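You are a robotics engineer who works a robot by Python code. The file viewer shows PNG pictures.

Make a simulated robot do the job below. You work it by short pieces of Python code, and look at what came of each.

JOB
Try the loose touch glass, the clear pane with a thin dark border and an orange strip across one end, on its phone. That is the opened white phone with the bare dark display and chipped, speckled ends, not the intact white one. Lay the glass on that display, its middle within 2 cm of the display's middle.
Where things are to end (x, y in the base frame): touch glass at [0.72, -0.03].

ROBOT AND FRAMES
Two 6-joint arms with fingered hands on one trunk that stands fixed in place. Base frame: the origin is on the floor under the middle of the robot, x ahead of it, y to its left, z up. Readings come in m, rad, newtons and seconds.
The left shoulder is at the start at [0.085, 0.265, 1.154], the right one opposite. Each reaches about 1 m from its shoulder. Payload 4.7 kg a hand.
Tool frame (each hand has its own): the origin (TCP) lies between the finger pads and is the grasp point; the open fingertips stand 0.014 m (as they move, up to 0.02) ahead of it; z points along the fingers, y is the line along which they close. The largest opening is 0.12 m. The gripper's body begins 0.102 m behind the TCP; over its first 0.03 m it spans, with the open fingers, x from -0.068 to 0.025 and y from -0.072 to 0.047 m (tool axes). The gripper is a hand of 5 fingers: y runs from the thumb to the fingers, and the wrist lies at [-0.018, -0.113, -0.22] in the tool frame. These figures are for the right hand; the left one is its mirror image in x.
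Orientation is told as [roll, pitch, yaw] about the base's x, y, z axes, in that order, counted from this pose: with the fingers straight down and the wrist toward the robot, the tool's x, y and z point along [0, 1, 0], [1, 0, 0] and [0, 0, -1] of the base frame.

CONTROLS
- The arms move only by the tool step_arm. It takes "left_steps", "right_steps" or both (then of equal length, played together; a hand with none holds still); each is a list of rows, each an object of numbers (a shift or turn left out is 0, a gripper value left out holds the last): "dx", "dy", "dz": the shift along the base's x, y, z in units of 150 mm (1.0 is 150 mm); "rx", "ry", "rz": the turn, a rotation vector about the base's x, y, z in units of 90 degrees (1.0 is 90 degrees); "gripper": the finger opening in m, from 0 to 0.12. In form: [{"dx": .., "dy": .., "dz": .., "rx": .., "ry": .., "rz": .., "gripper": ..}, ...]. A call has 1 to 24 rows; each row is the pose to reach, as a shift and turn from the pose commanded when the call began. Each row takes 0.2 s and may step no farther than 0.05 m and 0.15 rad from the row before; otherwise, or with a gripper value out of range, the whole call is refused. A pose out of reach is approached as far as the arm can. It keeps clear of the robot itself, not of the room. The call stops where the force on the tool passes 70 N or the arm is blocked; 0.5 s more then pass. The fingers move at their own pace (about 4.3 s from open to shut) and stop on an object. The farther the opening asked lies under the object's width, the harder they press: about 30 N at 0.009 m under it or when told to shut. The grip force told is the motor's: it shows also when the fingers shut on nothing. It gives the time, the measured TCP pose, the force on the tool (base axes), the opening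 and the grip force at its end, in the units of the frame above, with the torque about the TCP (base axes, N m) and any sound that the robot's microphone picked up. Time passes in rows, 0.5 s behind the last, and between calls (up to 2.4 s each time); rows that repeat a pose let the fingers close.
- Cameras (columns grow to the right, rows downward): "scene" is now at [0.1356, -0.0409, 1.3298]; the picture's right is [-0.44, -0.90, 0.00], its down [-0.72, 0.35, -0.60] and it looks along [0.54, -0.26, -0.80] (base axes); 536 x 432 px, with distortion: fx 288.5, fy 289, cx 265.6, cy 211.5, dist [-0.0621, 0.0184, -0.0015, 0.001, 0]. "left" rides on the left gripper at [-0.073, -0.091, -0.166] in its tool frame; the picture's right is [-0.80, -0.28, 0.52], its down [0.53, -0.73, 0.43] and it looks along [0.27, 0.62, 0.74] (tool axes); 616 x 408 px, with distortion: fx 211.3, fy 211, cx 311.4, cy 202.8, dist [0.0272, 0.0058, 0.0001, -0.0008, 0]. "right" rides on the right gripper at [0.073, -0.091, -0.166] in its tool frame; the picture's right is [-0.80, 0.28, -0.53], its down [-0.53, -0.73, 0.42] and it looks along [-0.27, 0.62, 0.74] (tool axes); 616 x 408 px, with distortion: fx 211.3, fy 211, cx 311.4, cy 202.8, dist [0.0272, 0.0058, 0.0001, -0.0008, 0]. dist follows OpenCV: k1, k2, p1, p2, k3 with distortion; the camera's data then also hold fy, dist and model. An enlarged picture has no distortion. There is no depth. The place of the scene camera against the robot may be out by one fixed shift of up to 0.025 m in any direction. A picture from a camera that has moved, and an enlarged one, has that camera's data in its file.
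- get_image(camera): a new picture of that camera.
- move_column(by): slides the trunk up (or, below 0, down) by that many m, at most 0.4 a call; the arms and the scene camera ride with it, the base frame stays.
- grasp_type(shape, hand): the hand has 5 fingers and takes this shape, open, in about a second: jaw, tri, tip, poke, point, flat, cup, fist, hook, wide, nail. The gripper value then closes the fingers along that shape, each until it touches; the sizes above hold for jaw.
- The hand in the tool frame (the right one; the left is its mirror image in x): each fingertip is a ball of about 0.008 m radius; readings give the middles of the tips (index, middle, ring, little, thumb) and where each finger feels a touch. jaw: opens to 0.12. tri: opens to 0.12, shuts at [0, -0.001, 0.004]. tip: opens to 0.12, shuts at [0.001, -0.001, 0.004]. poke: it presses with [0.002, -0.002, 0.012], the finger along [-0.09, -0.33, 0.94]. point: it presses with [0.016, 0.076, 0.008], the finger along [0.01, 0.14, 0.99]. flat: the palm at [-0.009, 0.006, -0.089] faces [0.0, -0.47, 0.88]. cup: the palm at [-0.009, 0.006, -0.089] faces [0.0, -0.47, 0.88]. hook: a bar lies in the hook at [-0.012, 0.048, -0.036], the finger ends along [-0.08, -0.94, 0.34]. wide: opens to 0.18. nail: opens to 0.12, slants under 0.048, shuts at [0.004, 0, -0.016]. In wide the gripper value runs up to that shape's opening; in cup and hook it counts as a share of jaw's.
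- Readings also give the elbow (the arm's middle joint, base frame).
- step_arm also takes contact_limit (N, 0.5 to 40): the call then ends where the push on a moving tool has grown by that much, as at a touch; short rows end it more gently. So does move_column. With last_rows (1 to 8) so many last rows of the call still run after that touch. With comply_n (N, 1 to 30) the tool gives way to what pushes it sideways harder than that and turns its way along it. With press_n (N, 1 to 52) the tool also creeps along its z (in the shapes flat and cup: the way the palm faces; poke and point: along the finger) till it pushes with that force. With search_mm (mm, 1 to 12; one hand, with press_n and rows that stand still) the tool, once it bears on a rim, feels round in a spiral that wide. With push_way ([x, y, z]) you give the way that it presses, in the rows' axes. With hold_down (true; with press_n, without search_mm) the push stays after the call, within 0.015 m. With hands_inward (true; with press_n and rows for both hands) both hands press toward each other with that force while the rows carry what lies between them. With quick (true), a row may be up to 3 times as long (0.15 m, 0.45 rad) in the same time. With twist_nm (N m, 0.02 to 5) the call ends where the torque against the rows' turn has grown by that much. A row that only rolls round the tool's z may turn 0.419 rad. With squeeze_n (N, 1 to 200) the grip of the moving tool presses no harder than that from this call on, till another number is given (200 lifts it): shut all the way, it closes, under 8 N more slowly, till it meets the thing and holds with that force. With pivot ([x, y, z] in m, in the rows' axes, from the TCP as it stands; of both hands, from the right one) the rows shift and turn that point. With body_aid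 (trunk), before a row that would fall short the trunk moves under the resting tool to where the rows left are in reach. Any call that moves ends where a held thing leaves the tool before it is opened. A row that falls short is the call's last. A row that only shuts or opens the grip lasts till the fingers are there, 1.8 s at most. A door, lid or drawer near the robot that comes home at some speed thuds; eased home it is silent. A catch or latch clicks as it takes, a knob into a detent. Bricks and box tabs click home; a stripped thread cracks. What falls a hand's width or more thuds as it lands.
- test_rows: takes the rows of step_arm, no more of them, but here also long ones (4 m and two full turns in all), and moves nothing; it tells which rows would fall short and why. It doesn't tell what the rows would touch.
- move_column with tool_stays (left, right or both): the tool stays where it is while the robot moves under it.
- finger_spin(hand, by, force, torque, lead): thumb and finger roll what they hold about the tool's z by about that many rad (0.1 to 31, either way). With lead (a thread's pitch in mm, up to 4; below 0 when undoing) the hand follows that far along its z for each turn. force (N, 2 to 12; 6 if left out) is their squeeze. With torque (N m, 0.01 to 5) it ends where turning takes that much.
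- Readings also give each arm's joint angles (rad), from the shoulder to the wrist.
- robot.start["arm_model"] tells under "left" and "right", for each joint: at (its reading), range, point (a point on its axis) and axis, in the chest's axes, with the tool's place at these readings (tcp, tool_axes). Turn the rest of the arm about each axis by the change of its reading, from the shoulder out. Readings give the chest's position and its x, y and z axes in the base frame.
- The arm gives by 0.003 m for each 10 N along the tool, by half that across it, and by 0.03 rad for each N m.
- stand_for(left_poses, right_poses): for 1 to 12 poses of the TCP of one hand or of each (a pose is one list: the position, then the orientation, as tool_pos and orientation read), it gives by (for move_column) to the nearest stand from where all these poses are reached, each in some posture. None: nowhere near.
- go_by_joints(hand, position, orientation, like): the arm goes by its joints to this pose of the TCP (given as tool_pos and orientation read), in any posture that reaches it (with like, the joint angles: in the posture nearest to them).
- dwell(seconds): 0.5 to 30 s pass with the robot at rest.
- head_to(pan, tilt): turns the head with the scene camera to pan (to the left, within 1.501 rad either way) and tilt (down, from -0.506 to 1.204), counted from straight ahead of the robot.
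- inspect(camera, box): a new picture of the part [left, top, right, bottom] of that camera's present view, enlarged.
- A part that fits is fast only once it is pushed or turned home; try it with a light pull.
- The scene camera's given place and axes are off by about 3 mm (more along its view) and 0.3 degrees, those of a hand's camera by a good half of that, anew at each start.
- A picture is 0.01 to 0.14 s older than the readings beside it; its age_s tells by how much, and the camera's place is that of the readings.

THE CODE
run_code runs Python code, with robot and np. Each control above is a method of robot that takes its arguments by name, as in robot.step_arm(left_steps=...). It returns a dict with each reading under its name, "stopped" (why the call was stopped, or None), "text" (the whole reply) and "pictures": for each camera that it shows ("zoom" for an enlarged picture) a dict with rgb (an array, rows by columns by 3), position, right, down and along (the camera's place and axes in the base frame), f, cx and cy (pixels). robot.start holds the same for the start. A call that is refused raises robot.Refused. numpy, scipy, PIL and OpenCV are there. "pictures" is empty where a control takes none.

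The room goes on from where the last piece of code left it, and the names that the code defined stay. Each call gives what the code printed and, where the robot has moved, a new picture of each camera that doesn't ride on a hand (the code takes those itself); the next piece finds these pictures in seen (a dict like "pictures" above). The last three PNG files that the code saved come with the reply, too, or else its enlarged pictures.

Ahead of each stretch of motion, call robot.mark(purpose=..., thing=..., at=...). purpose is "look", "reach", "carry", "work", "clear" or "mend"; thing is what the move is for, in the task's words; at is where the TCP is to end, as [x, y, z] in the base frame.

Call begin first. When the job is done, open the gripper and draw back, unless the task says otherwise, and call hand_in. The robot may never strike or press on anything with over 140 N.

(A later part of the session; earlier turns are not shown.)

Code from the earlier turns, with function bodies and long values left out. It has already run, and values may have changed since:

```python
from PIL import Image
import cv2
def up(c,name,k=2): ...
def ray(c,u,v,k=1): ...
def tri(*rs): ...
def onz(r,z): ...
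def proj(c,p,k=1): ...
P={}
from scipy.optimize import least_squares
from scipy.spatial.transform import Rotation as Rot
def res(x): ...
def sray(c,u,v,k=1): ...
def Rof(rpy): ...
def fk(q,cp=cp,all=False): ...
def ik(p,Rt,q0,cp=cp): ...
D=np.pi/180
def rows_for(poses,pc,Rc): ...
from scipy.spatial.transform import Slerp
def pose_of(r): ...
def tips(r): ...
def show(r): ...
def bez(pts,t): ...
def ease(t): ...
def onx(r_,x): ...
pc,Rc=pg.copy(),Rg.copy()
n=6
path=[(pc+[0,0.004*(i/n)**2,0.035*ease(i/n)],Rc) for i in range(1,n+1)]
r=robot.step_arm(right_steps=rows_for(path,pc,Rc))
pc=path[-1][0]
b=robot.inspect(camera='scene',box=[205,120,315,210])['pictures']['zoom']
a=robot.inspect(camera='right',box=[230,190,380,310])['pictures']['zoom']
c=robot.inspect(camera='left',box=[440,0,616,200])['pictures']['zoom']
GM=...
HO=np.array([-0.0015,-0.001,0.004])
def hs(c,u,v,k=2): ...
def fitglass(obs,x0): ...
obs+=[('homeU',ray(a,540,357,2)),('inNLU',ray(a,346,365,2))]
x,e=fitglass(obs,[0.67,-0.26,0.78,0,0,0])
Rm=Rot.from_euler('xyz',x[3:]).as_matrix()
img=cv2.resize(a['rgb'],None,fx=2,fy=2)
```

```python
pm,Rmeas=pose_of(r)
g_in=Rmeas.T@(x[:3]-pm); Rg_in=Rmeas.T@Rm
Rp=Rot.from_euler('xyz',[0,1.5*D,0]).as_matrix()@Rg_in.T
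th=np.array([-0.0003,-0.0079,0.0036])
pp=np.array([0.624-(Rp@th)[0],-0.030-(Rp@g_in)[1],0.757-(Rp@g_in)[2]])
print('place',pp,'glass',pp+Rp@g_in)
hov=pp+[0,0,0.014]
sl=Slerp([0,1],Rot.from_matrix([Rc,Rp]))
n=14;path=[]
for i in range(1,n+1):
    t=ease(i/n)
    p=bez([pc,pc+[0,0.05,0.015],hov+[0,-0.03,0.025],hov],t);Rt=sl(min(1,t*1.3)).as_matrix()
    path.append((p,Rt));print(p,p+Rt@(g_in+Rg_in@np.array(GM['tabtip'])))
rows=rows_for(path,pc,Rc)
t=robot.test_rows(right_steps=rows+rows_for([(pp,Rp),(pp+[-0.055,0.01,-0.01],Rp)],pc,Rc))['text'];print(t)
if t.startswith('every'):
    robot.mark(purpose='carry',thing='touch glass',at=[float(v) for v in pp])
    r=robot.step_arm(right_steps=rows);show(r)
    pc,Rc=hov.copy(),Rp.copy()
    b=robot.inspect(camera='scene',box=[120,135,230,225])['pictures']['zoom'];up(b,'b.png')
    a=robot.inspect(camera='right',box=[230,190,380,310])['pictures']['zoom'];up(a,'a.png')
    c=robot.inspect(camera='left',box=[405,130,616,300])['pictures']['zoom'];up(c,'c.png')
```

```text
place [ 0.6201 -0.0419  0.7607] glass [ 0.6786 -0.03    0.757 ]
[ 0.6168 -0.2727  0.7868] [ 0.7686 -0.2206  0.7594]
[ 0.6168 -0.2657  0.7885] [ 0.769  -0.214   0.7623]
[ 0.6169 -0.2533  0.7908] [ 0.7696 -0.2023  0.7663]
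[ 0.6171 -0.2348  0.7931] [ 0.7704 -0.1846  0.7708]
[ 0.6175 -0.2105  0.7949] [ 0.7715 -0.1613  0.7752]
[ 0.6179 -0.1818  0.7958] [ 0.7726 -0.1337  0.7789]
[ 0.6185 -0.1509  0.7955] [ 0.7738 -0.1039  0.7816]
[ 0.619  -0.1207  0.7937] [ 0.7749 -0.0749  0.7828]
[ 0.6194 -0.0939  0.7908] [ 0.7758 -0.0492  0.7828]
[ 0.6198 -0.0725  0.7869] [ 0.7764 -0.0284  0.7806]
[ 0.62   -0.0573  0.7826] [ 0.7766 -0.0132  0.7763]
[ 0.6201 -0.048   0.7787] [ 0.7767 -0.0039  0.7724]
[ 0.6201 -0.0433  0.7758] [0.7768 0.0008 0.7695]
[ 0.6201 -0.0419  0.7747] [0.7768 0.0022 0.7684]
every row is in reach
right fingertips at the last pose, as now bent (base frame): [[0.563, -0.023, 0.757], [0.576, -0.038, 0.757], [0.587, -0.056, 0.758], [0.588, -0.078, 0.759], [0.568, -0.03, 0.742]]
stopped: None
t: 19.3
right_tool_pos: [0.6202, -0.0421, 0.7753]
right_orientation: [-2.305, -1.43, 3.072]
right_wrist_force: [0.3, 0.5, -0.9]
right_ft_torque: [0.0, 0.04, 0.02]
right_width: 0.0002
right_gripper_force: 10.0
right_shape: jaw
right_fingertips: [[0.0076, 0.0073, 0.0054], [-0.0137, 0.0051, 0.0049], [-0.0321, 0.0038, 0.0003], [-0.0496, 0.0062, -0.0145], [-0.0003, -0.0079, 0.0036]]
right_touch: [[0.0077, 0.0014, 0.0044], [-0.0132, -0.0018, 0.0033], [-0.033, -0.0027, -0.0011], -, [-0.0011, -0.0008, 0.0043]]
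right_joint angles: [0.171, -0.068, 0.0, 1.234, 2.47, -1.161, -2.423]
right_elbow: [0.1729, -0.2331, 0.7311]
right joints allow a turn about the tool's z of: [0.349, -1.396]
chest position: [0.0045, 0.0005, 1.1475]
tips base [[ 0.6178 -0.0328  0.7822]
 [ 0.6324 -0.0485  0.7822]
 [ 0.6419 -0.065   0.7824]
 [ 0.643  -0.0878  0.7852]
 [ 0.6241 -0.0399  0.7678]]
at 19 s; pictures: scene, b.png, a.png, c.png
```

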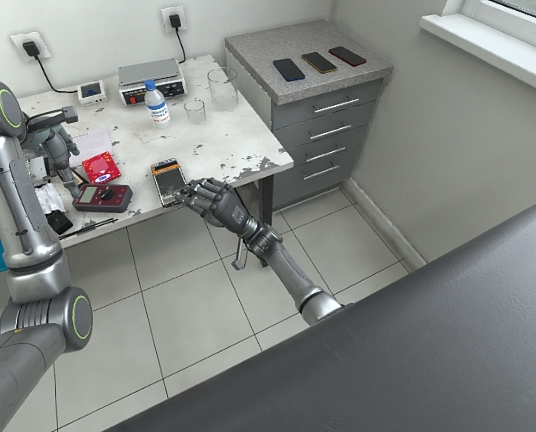

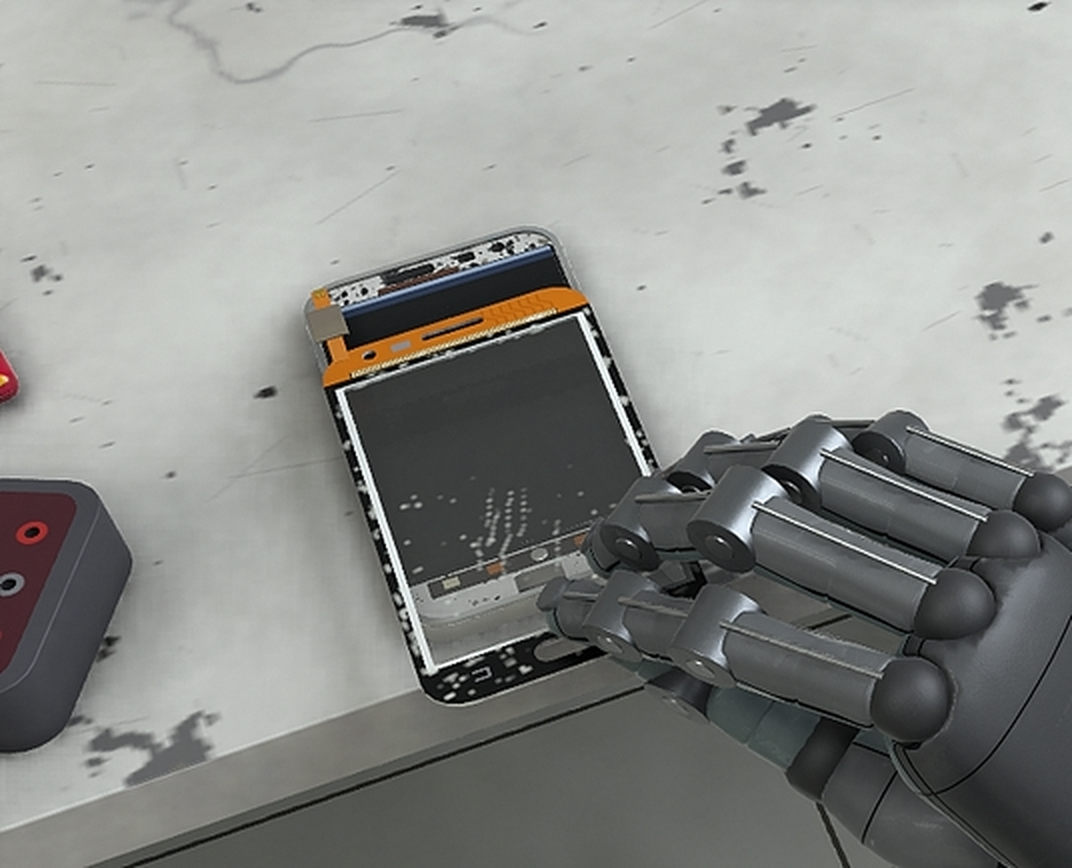

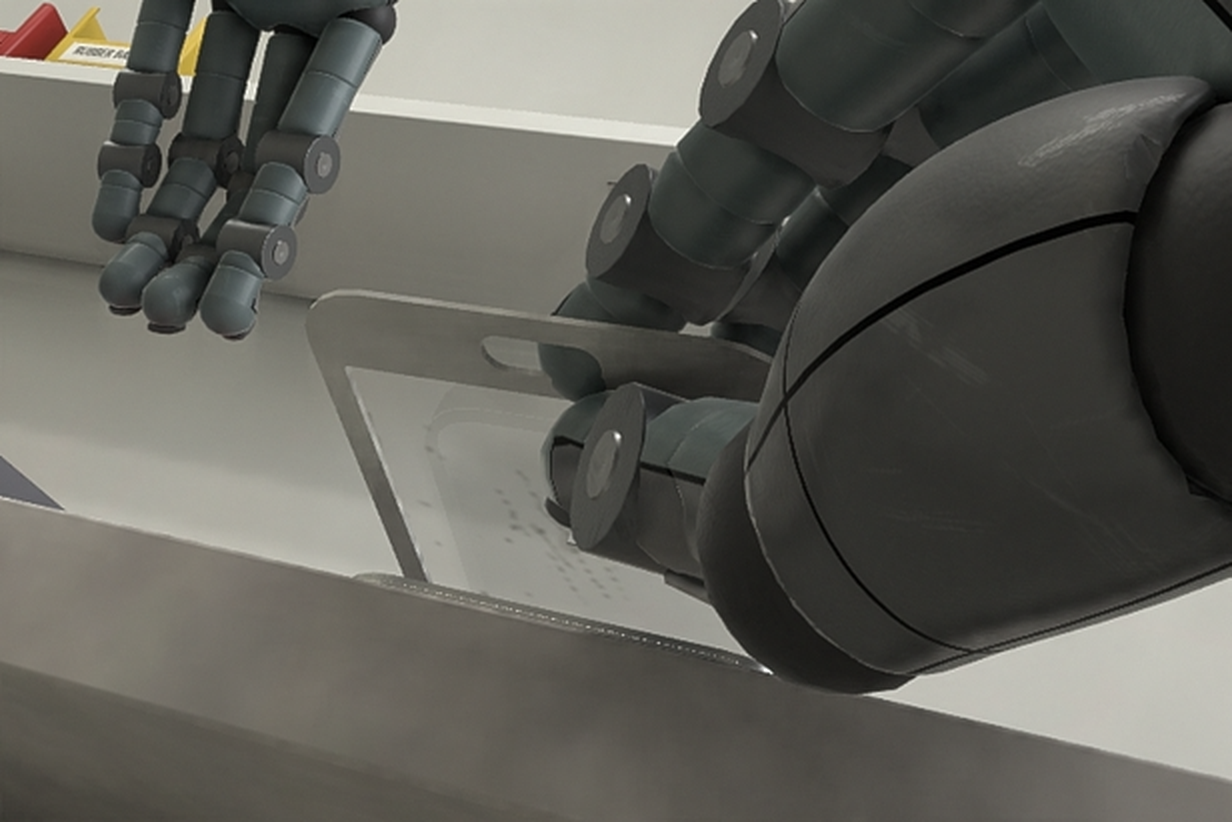

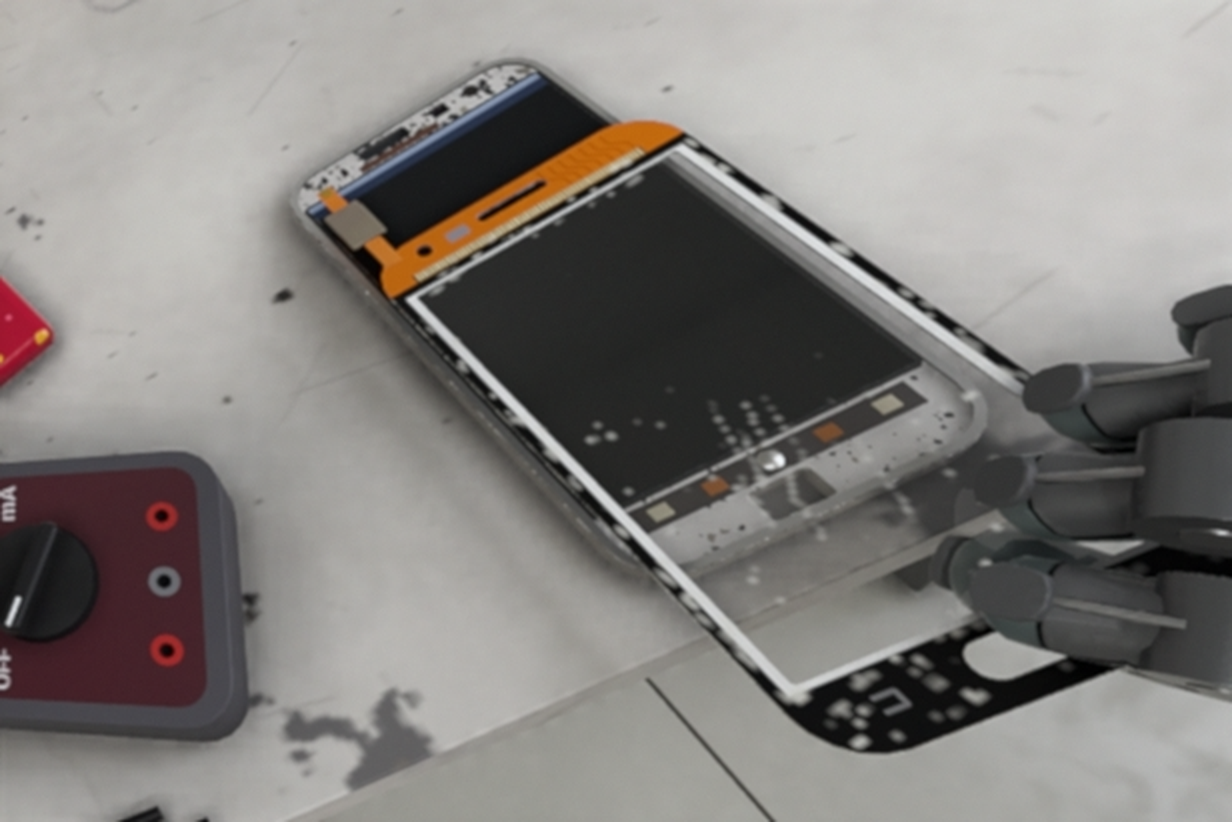

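```python
def hl(c,u,v,k=2):
    o,d=ray(c,u,v,k); return o+HO,d
sb=dict(inFL=(336,390),inFR=(583,311),inNL=(432,673),chip=(327,323),tabtip=(320,290),orL=(323,387),orR=(589,304))
lc=dict(inFL=(406,299),inFR=(682,143),inNL=(793,699),chip=(356,225),tabtip=(325,190),orL=(392,299),orR=(686,133))
obs=[(n,hs(b,*uv)) for n,uv in sb.items()]+[(n,hl(c,*uv)) for n,uv in lc.items()]
x,e=fitglass(obs,[0.67,-0.03,0.78,0,0,0]);print(x[:3],x[3:]/D,e)
for n,(u,v) in dict(home=((540,554),(772,460)),w1=((451,582),(660,512)),or1=((494,568),(714,486)),dFR=((550,244),(540,73)),spot=((266,392),(283,295)),spot3=((641,288),(667,88))).items():
    p,e=tri(hs(b,*u),hl(c,*v));print(n,p,e,P[n]+HO)
for uv in ((64,510),(350,577),(900,706)):print('edge',onz(ray(a,*uv,2),0.7495))
print(onz(hl(c,690,642),0.749))
```

```text
[ 0.6751 -0.0293  0.7719] [-0.8727  1.2927 -0.5231] 0.0014625353904139382
home [ 0.6607 -0.0299  0.7562] [0.0009, 0.0009] [ 0.6615 -0.0303  0.7562]
w1 [ 0.6609 -0.0055  0.7566] [0.0009, 0.0009] [ 0.6615 -0.0062  0.7563]
or1 [ 0.6609 -0.0174  0.7566] [0.0008, 0.0008] [ 0.6615 -0.0183  0.7562]
dFR [ 0.7775 -0.0646  0.7575] [0.0007, 0.0007] [ 0.7787 -0.0658  0.7566]
spot [0.762  0.0252 0.7491] [0.0005, 0.0005] [0.7624 0.0248 0.7488]
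spot3 [ 0.7576 -0.0849  0.7488] [0.0005, 0.0005] [ 0.7581 -0.0854  0.7489]
edge [0.6389 0.045  0.7495]
edge [ 0.639  -0.0051  0.7495]
edge [ 0.6391 -0.0833  0.7495]
[0.6352 0.008  0.749 ]
at 19 s; pictures: none, as the robot has not moved
```

```python
for yaw in (42,45,48):
  for pit in (-90,-80):
    Rt=Rof([0,pit*D,yaw*D])
    print(yaw,pit,robot.test_rows(right_steps=rows_for([([0.565,-0.005,0.755],Rt),([0.565,-0.005,0.738],Rt),([0.62,-0.005,0.738],Rt)],pc,Rc))['text'].split('\n')[0])
Rp2=Rot.from_euler('xyz',[0.5*D,-0.3*D,0.3*D]).as_matrix()@Rc
tgt=pc+[0,-0.0003,-0.0143]
sl=Slerp([0,1],Rot.from_matrix([Rc,Rp2]))
path=[(pc+(tgt-pc)*t,sl(t).as_matrix()) for t in (0.25,0.55,0.78,0.92,1)]
r=robot.step_arm(right_steps=rows_for(path,pc,Rc),contact_limit=2.5);show(r)
if r['stopped'] is None: pc,Rc=tgt,Rp2
else: pc,Rc=pose_of(r)
b=robot.inspect(camera='scene',box=[120,135,230,225])['pictures']['zoom'];up(b,'b.png')
a=robot.inspect(camera='right',box=[250,215,340,275])['pictures']['zoom'];up(a,'a.png')
c=robot.inspect(camera='left',box=[405,130,616,300])['pictures']['zoom'];up(c,'c.png')
```

```text
42 -90 right hand would fall short: row 1, 2, 3 (row 1: the arm would meet the robot's body; short by 0.02 m and 0.035 rad; another posture of the arm reaches the last pose; with body_aid the robot looks for a place from which the rows are in reach)
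42 -80 right hand would fall short: row 1, 2, 3 (row 1: the arm would meet the robot's body; short by 0.022 m and 0.087 rad; another posture of the arm reaches the last pose; with body_aid the robot looks for a place from which the rows are in reach)
45 -90 right hand would fall short: row 1, 2 (row 1: the arm would meet the robot's body; short by 0.012 m and 0.017 rad; another posture of the arm reaches the last pose; with body_aid the robot looks for a place from which the rows are in reach)
45 -80 right hand would fall short: row 1, 2 (row 1: the arm would meet the robot's body; short by 0.013 m and 0.052 rad; another posture of the arm reaches the last pose; with body_aid the robot looks for a place from which the rows are in reach)
48 -90 every row is in reach
48 -80 every row is in reach
stopped: None
t: 20.7
right_tool_pos: [0.6196, -0.0432, 0.7602]
right_orientation: [-2.368, -1.428, -3.141]
right_wrist_force: [-1.0, -0.3, 0.7]
right_ft_torque: [0.01, 0.02, 0.01]
right_width: 0.0002
right_gripper_force: 10.3
right_shape: jaw
right_fingertips: [[0.0076, 0.0073, 0.0054], [-0.0145, 0.0063, 0.0046], [-0.0323, 0.0045, -0.0001], [-0.0496, 0.0062, -0.0145], [-0.0003, -0.0079, 0.0036]]
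right_touch: [[0.0082, 0.0016, 0.0042], [-0.0123, -0.0023, 0.0044], [-0.0318, -0.003, -0.0013], -, [-0.0017, -0.0015, 0.0035]]
right_joint angles: [0.19, -0.063, 0.0, 1.159, 2.496, -1.211, -2.457]
right_elbow: [0.1824, -0.239, 0.736]
right joints allow a turn about the tool's z of: [0.349, -1.222]
chest position: [0.0045, 0.0005, 1.1475]
tips base [[ 0.6171 -0.034   0.7672]
 [ 0.632  -0.0504  0.7683]
 [ 0.6412 -0.0664  0.7679]
 [ 0.6428 -0.0888  0.7698]
 [ 0.6235 -0.0409  0.7528]]
at 21 s; pictures: scene, b.png, a.png, c.png
```

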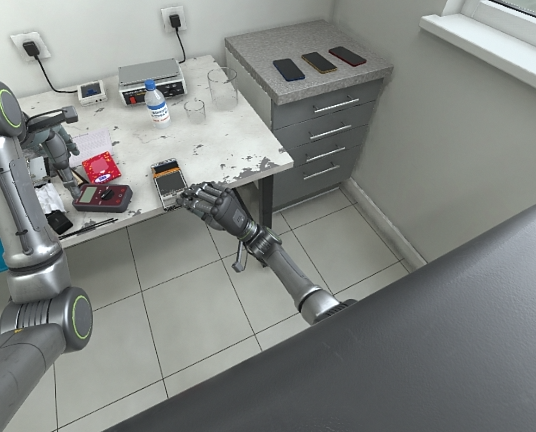

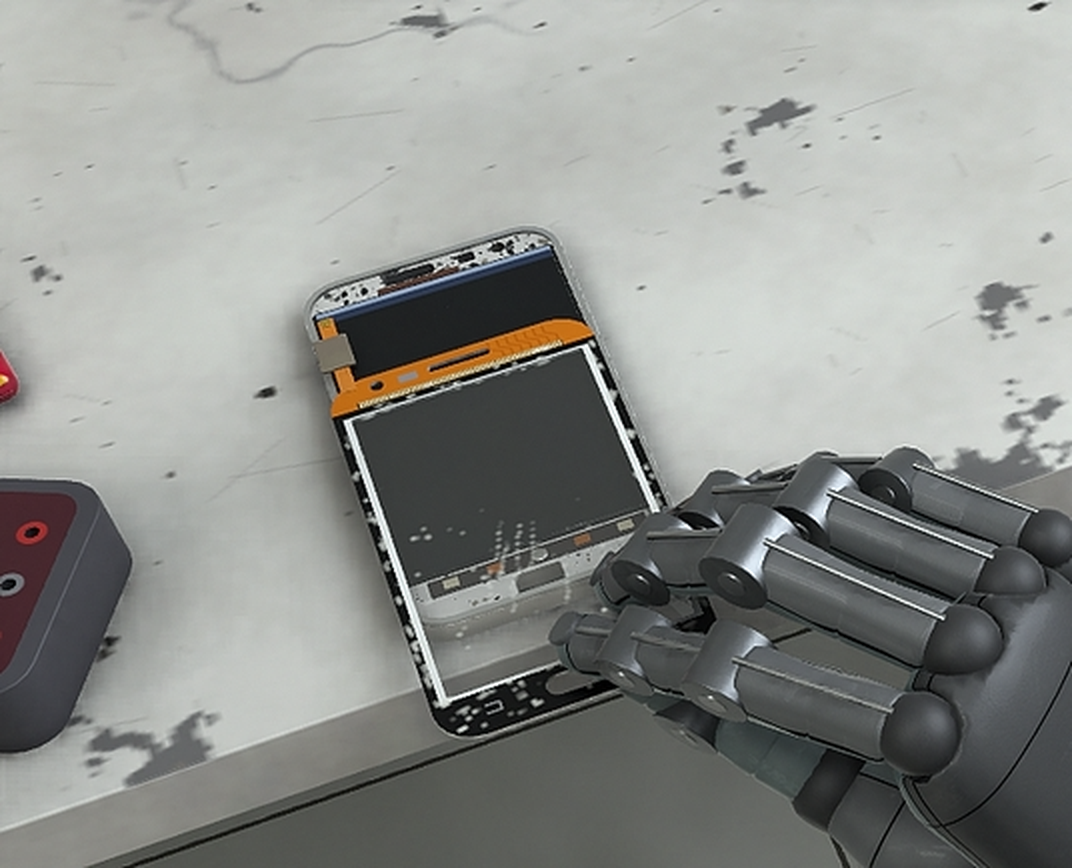

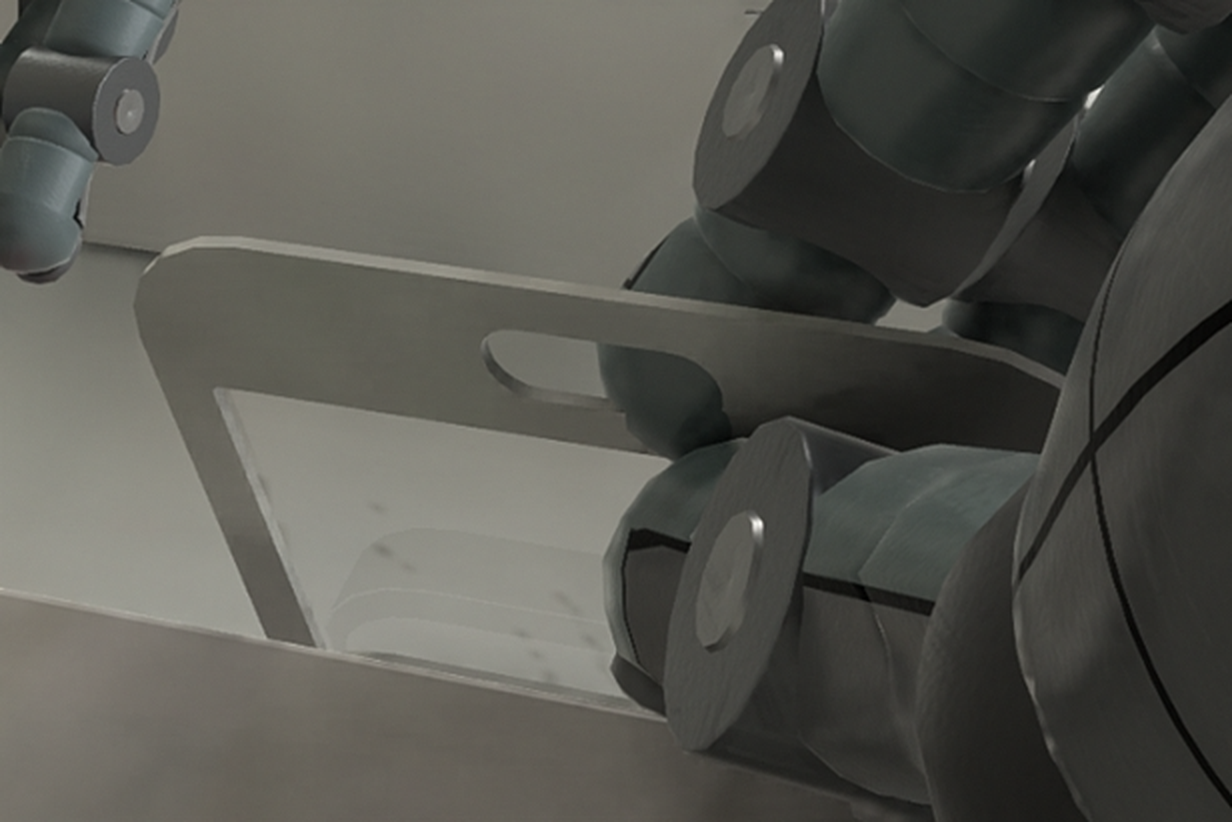

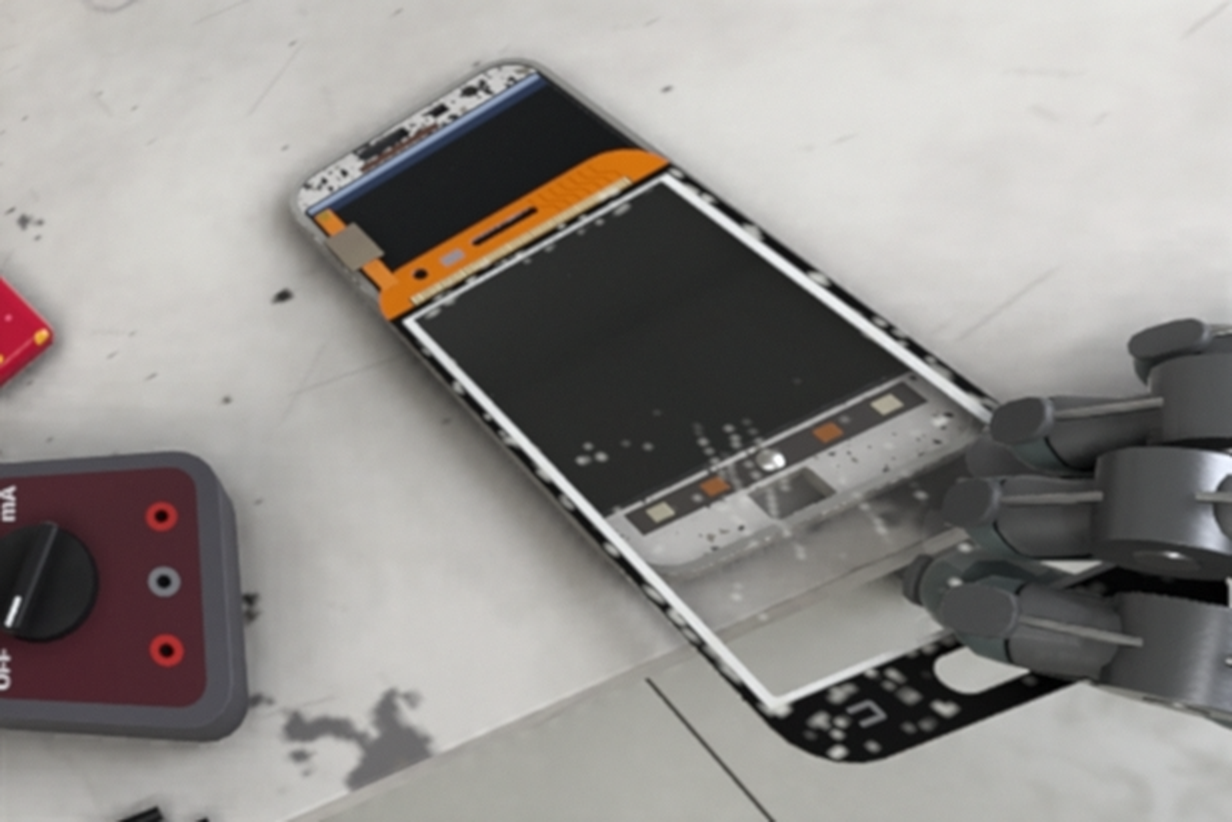

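```python
sb=dict(inFL=(345,420),inFR=(590,344),inNL=(443,705),chip=(334,352),tabtip=(326,320),orL=(332,418),orR=(595,336))
lc=dict(inFL=(403,321),inFR=(665,171),inNL=(773,710),chip=(354,247),tabtip=(323,212),orL=(389,322),orR=(670,162))
obs=[(n,hs(b,*uv)) for n,uv in sb.items()]+[(n,hl(c,*uv)) for n,uv in lc.items()]
x,e=fitglass(obs,[0.67,-0.03,0.78,0,0,0]);print(x[:3],x[3:]/D,e)
robot.mark(purpose='clear',thing='touch glass',at=[float(v) for v in pc])
r=robot.step_arm(right_steps=[dict(gripper=0.028)]);show(r)
b=robot.inspect(camera='scene',box=[120,135,230,225])['pictures']['zoom'];up(b,'b.png')
a=robot.inspect(camera='right',box=[230,190,380,310])['pictures']['zoom'];up(a,'a.png')
c=robot.inspect(camera='left',box=[405,130,616,300])['pictures']['zoom'];up(c,'c.png')
```

```text
[ 0.6757 -0.0283  0.7585] [-0.2009  0.4986 -0.1871] 0.0014647065124464564
stopped: None
t: 22.3
right_tool_pos: [0.6191, -0.0433, 0.7601]
right_orientation: [-2.364, -1.426, 3.14]
right_wrist_force: [-1.8, -0.5, 0.6]
right_mean force: [-0.32, -0.26, 0.22]
right_ft_torque: [-0.03, 0.02, 0.02]
right_width: 0.0314
right_gripper_force: 0.1
right_shape: jaw
right_fingertips: [[0.0071, 0.0225, 0.0053], [-0.0137, 0.0229, 0.0046], [-0.0338, 0.0227, 0.0007], [-0.0506, 0.0253, -0.0143], [0.0011, -0.025, 0.0032]]
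right_touch: [-, -, -, -, [-0.0056, -0.0271, 0.0121]]
right_joint angles: [0.188, -0.063, 0.0, 1.161, 2.496, -1.211, -2.456]
right_elbow: [0.1824, -0.239, 0.736]
right joints allow a turn about the tool's z of: [0.349, -1.222]
chest position: [0.0042, 0.0005, 1.1475]
tips base [[ 0.6147 -0.0345  0.7822]
 [ 0.6285 -0.0499  0.7846]
 [ 0.6397 -0.0669  0.7861]
 [ 0.6404 -0.0894  0.7888]
 [ 0.6242 -0.0403  0.7356]]
at 22 s; pictures: scene, b.png, a.png, c.png
```

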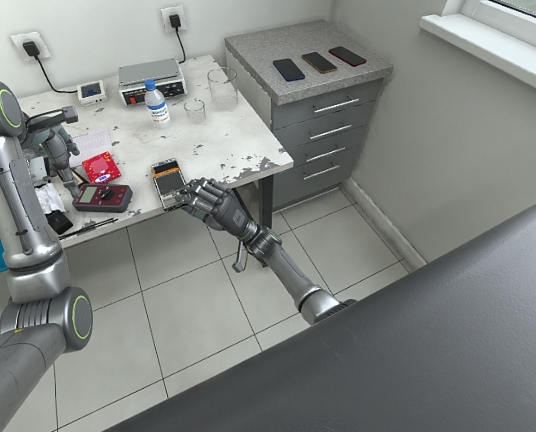

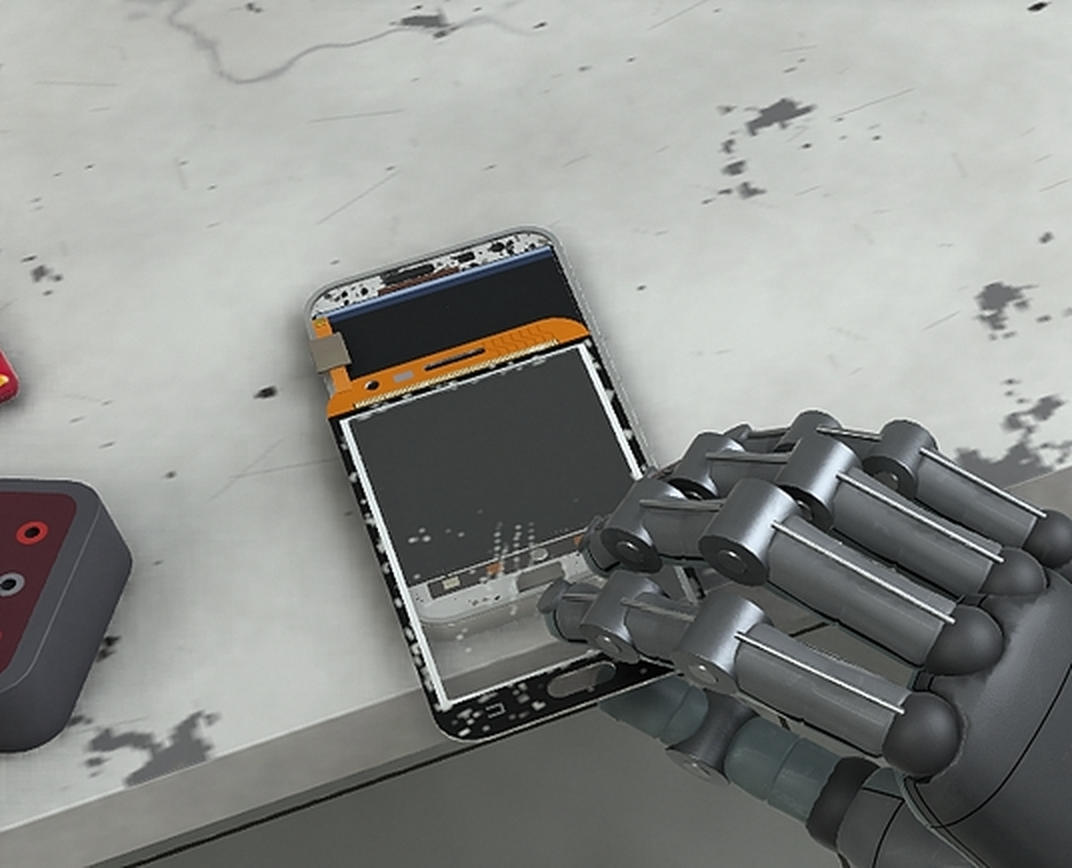

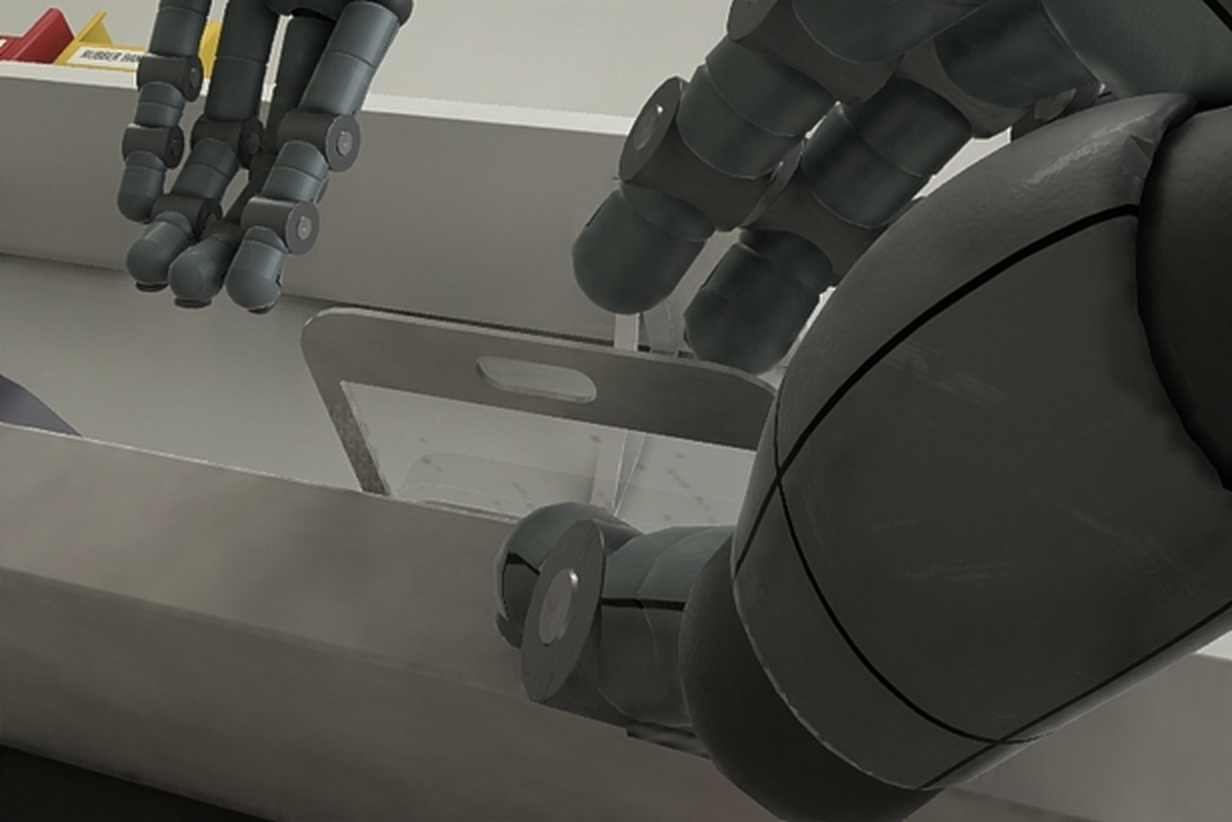

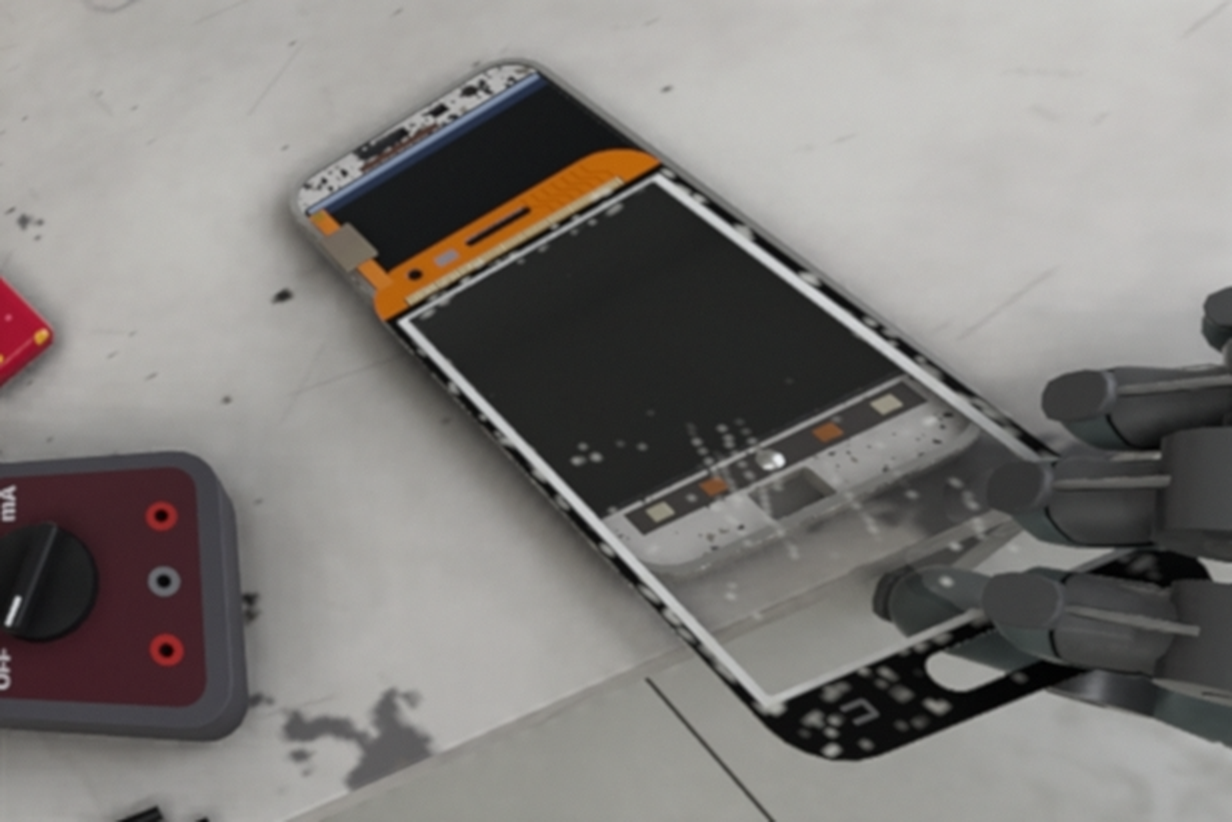

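```python
sb=dict(inFL=(341,419),inFR=(585,343),inNL=(443,708),chip=(329,352),tabtip=(321,319),orL=(328,417),orR=(591,335),home=(581,679))
lc=dict(inFL=(398,321),inFR=(657,171),inNL=(765,707),chip=(348,247),tabtip=(317,213),orL=(384,322),orR=(662,162))
obs=[(n,hs(b,*uv)) for n,uv in sb.items()]+[(n,hl(c,*uv)) for n,uv in lc.items()]
x,e=fitglass(obs,[0.67,-0.03,0.78,0,0,0]);print(x[:3],x[3:]/D,e)
print('hole',onz(ray(a,537,378,2),0.758),tri(ray(a,537,378,2),hs(b,581,679)))
ft=np.array(r['right_fingertips']);ring=ft[2]
Ru=Rof([0,-70*D,50*D])
print((ft-ring)@Ru.T)
f0=pc+Rc@ring; f1=np.array([0.587,-0.0312,0.7610])
sl=Slerp([0,1],Rot.from_matrix([Rc,Ru]))
n=10;path=[]
for i in range(1,n+1):
    t=ease(i/n);Rt=sl(t).as_matrix()
    f=bez([f0,f0+[-0.03,0.008,0.002],f1+[-0.003,0,0.026],f1],t)
    p=f-Rt@ring;path.append((p,Rt));T=p+ft@Rt.T;print(p,T[0],T[2],T[3],T[4])
rows=rows_for(path,pc,Rc)
t=robot.test_rows(right_steps=rows+rows_for([(path[-1][0]+[0.055,0,0],Ru)],pc,Rc))['text'];print(t)
```

```text
[ 0.6769 -0.0278  0.7576] [-0.0793 -0.0348  0.3051] 0.0013892310360779508
hole [ 0.6154 -0.0311  0.758 ] (array([ 0.6141, -0.0303,  0.757 ]), [0.0013, 0.0013])
[[-0.0286  0.0295 -0.0018]
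 [-0.013   0.0158 -0.0011]
 [ 0.      0.      0.    ]
 [ 0.0044 -0.0209  0.0076]
 [-0.0357  0.0117 -0.0457]]
[ 0.6173 -0.0417  0.7606] [ 0.6131 -0.0329  0.7827] [ 0.6382 -0.0654  0.7864] [ 0.6389 -0.0878  0.7891] [ 0.6221 -0.0388  0.736 ]
[ 0.6097 -0.0401  0.7611] [ 0.6061 -0.0308  0.7832] [ 0.6315 -0.063   0.7867] [ 0.6324 -0.0854  0.7899] [ 0.6138 -0.0376  0.7363]
[ 0.5989 -0.0367  0.7615] [ 0.5962 -0.0268  0.7834] [ 0.622  -0.0587  0.7869] [ 0.6233 -0.081   0.7907] [ 0.6019 -0.0349  0.7365]
[ 0.5868 -0.0318  0.7613] [ 0.5851 -0.0212  0.783 ] [ 0.6114 -0.0526  0.7862] [ 0.6131 -0.0747  0.7908] [ 0.5885 -0.0309  0.7362]
[ 0.5752 -0.0261  0.7599] [ 0.5746 -0.0146  0.7811] [ 0.6015 -0.0456  0.7841] [ 0.6037 -0.0676  0.7894] [ 0.5755 -0.0262  0.7346]
[ 0.5659 -0.021   0.7567] [ 0.5663 -0.0086  0.7775] [ 0.5937 -0.0392  0.7802] [ 0.5966 -0.0609  0.7862] [ 0.5648 -0.0221  0.7315]
[ 0.5597 -0.0174  0.752 ] [ 0.561  -0.0043  0.7722] [ 0.5889 -0.0345  0.7746] [ 0.5924 -0.0559  0.7813] [ 0.5573 -0.0195  0.7269]
[ 0.5567 -0.0159  0.7465] [ 0.5587 -0.0022  0.7663] [ 0.587  -0.032   0.7683] [ 0.5909 -0.0532  0.7755] [ 0.5532 -0.0187  0.7216]
[ 0.5558 -0.0158  0.7418] [ 0.5583 -0.0016  0.7613] [ 0.5868 -0.0313  0.7631] [ 0.5911 -0.0522  0.7706] [ 0.5516 -0.0191  0.7172]
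[ 0.5557 -0.0159  0.7399] [ 0.5584 -0.0017  0.7592] [ 0.587  -0.0312  0.761 ] [ 0.5914 -0.0521  0.7686] [ 0.5513 -0.0195  0.7153]
every row is in reach
right fingertips at the last pose, as now bent (base frame): [[0.613, -0.002, 0.758], [0.629, -0.015, 0.759], [0.641, -0.031, 0.761], [0.647, -0.052, 0.768], [0.606, -0.02, 0.715]]
at 22 s; pictures: scene
```

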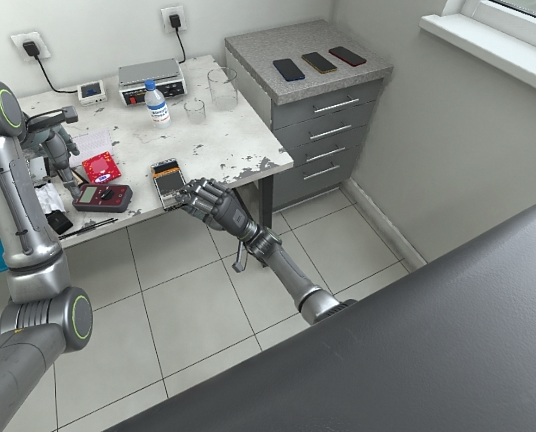

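```python
robot.mark(purpose='reach',thing='touch glass',at=[float(v) for v in path[-1][0]])
r=robot.step_arm(right_steps=rows);show(r)
pc,Rc=path[-1][0].copy(),Ru.copy()
def look():
    global a,b,c
    b=robot.inspect(camera='scene',box=[120,135,230,225])['pictures']['zoom'];up(b,'b.png')
    a=robot.inspect(camera='right',box=[250,180,390,280])['pictures']['zoom'];up(a,'a.png')
    c=robot.inspect(camera='left',box=[405,130,616,300])['pictures']['zoom'];up(c,'c.png')
look()
```

```text
stopped: None
t: 24.8
right_tool_pos: [0.5562, -0.0148, 0.7398]
right_orientation: [-0.012, -1.216, 0.883]
right_wrist_force: [0.0, -0.1, 0.2]
right_ft_torque: [0.01, -0.01, -0.01]
right_width: 0.0275
right_gripper_force: 0.1
right_shape: jaw
right_fingertips: [[0.0071, 0.0225, 0.0053], [-0.0137, 0.0229, 0.0046], [-0.0338, 0.0227, 0.0007], [-0.0506, 0.0253, -0.0143], [0.0001, -0.0231, 0.0035]]
right_joint angles: [-0.052, -0.134, 0.0, 1.681, 1.763, -0.916, -1.733]
right_elbow: [0.0841, -0.2067, 0.7232]
right joints allow a turn about the tool's z of: [0.0, -2.269]
chest position: [0.004, 0.0006, 1.1475]
tips base [[ 0.5589 -0.0004  0.759 ]
 [ 0.5745 -0.0142  0.7597]
 [ 0.5875 -0.03    0.761 ]
 [ 0.5919 -0.0508  0.7687]
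 [ 0.5531 -0.0184  0.7169]]
at 25 s; pictures: scene, b.png, a.png, c.png
```

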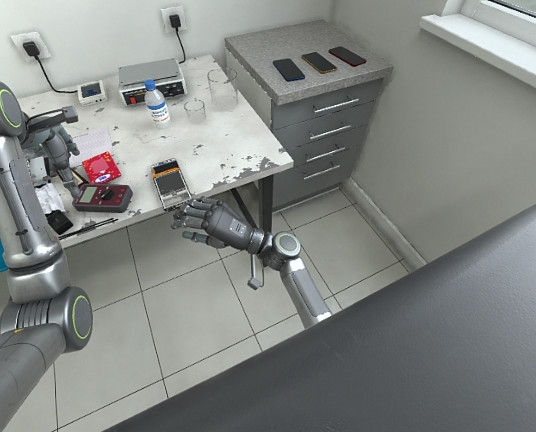

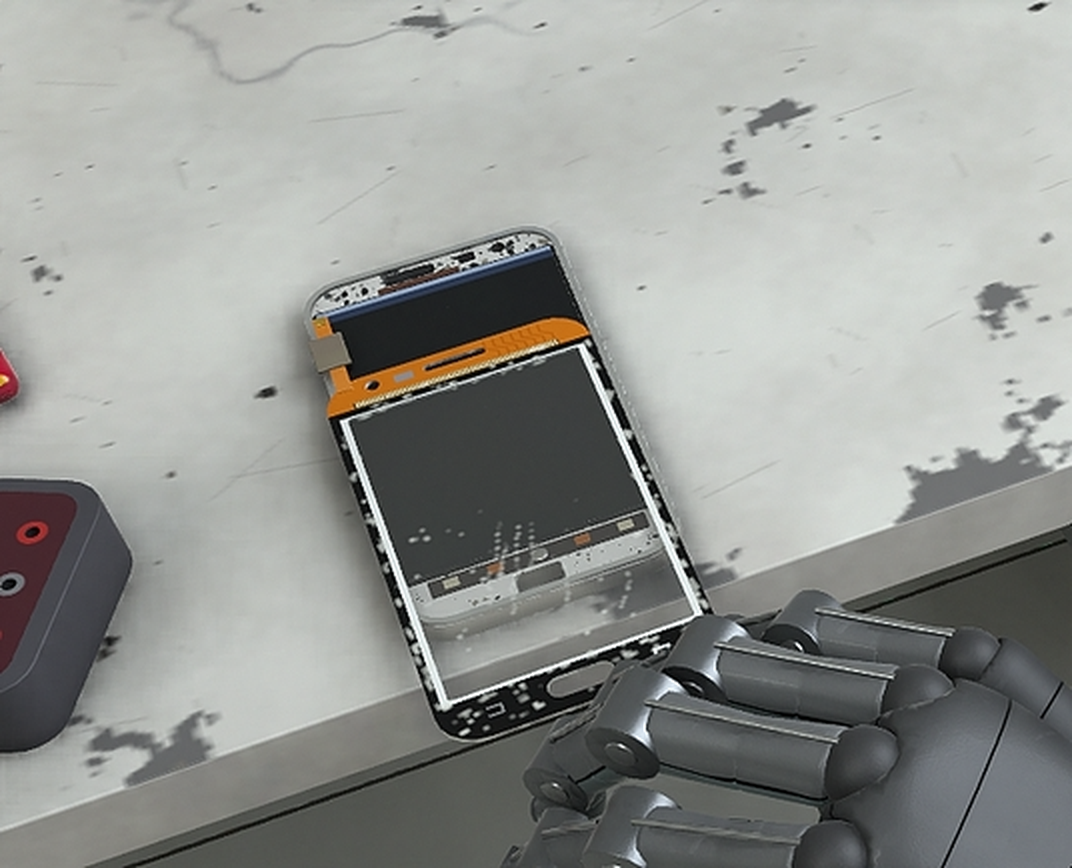

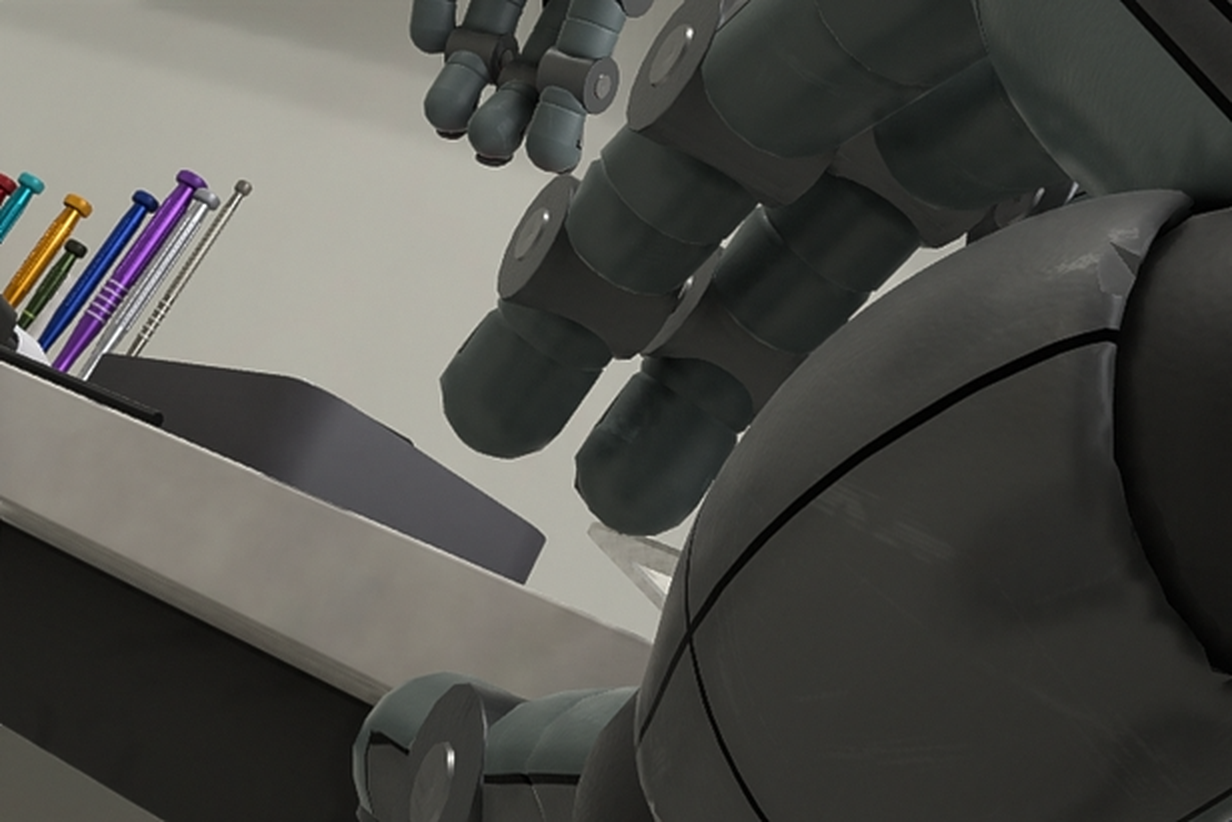

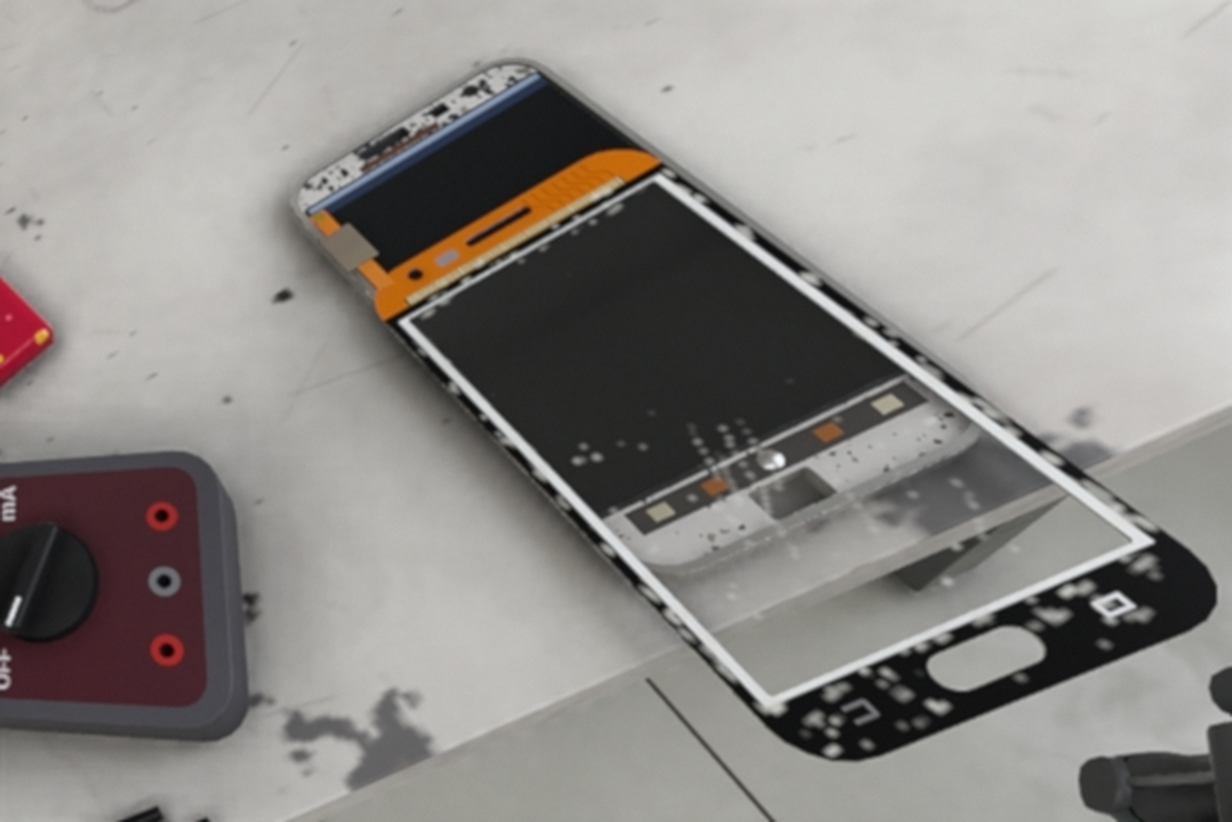

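```python
print([proj(c,p-HO,2) for p in tips(r)])
robot.mark(purpose='work',thing='touch glass',at=[float(v) for v in pc+[0.052,-0.002,0]])
d=np.array([0.030,-0.0015,0])
n=7
path=[(pc+d*i/n,Rc) for i in range(1,n+1)]
r=robot.step_arm(right_steps=rows_for(path,pc,Rc),contact_limit=3);show(r)
if r['stopped'] is None: pc=pc+d
else: pc,Rc=pose_of(r)
look()
```

```text
[array([1124.0437, 1010.3737]), array([1118.6574,  882.5886]), array([1143.7355,  771.2861]), array([1277.9033,  688.7644]), array([1166.3474,  999.3884])]
stopped: None
t: 26.7
right_tool_pos: [0.5854, -0.0185, 0.7384]
right_orientation: [-0.008, -1.217, 0.88]
right_wrist_force: [0.1, 0.1, 0.2]
right_ft_torque: [-0.02, -0.04, 0.05]
right_width: 0.0275
right_gripper_force: 0.1
right_shape: jaw
right_fingertips: [[0.0071, 0.0225, 0.0053], [-0.0137, 0.0229, 0.0046], [-0.0338, 0.0227, 0.0007], [-0.0506, 0.0253, -0.0143], [0.0001, -0.0231, 0.0035]]
right_joint angles: [0.021, -0.106, 0.0, 1.609, 1.799, -0.887, -1.749]
right_elbow: [0.1138, -0.222, 0.7262]
right joints allow a turn about the tool's z of: [0.175, -2.269]
chest position: [0.0043, 0.0005, 1.1475]
tips base [[ 0.5881 -0.0041  0.7577]
 [ 0.6037 -0.0179  0.7583]
 [ 0.6167 -0.0337  0.7595]
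 [ 0.6211 -0.0545  0.7672]
 [ 0.5823 -0.0221  0.7155]]
at 27 s; pictures: scene, b.png, a.png, c.png
```

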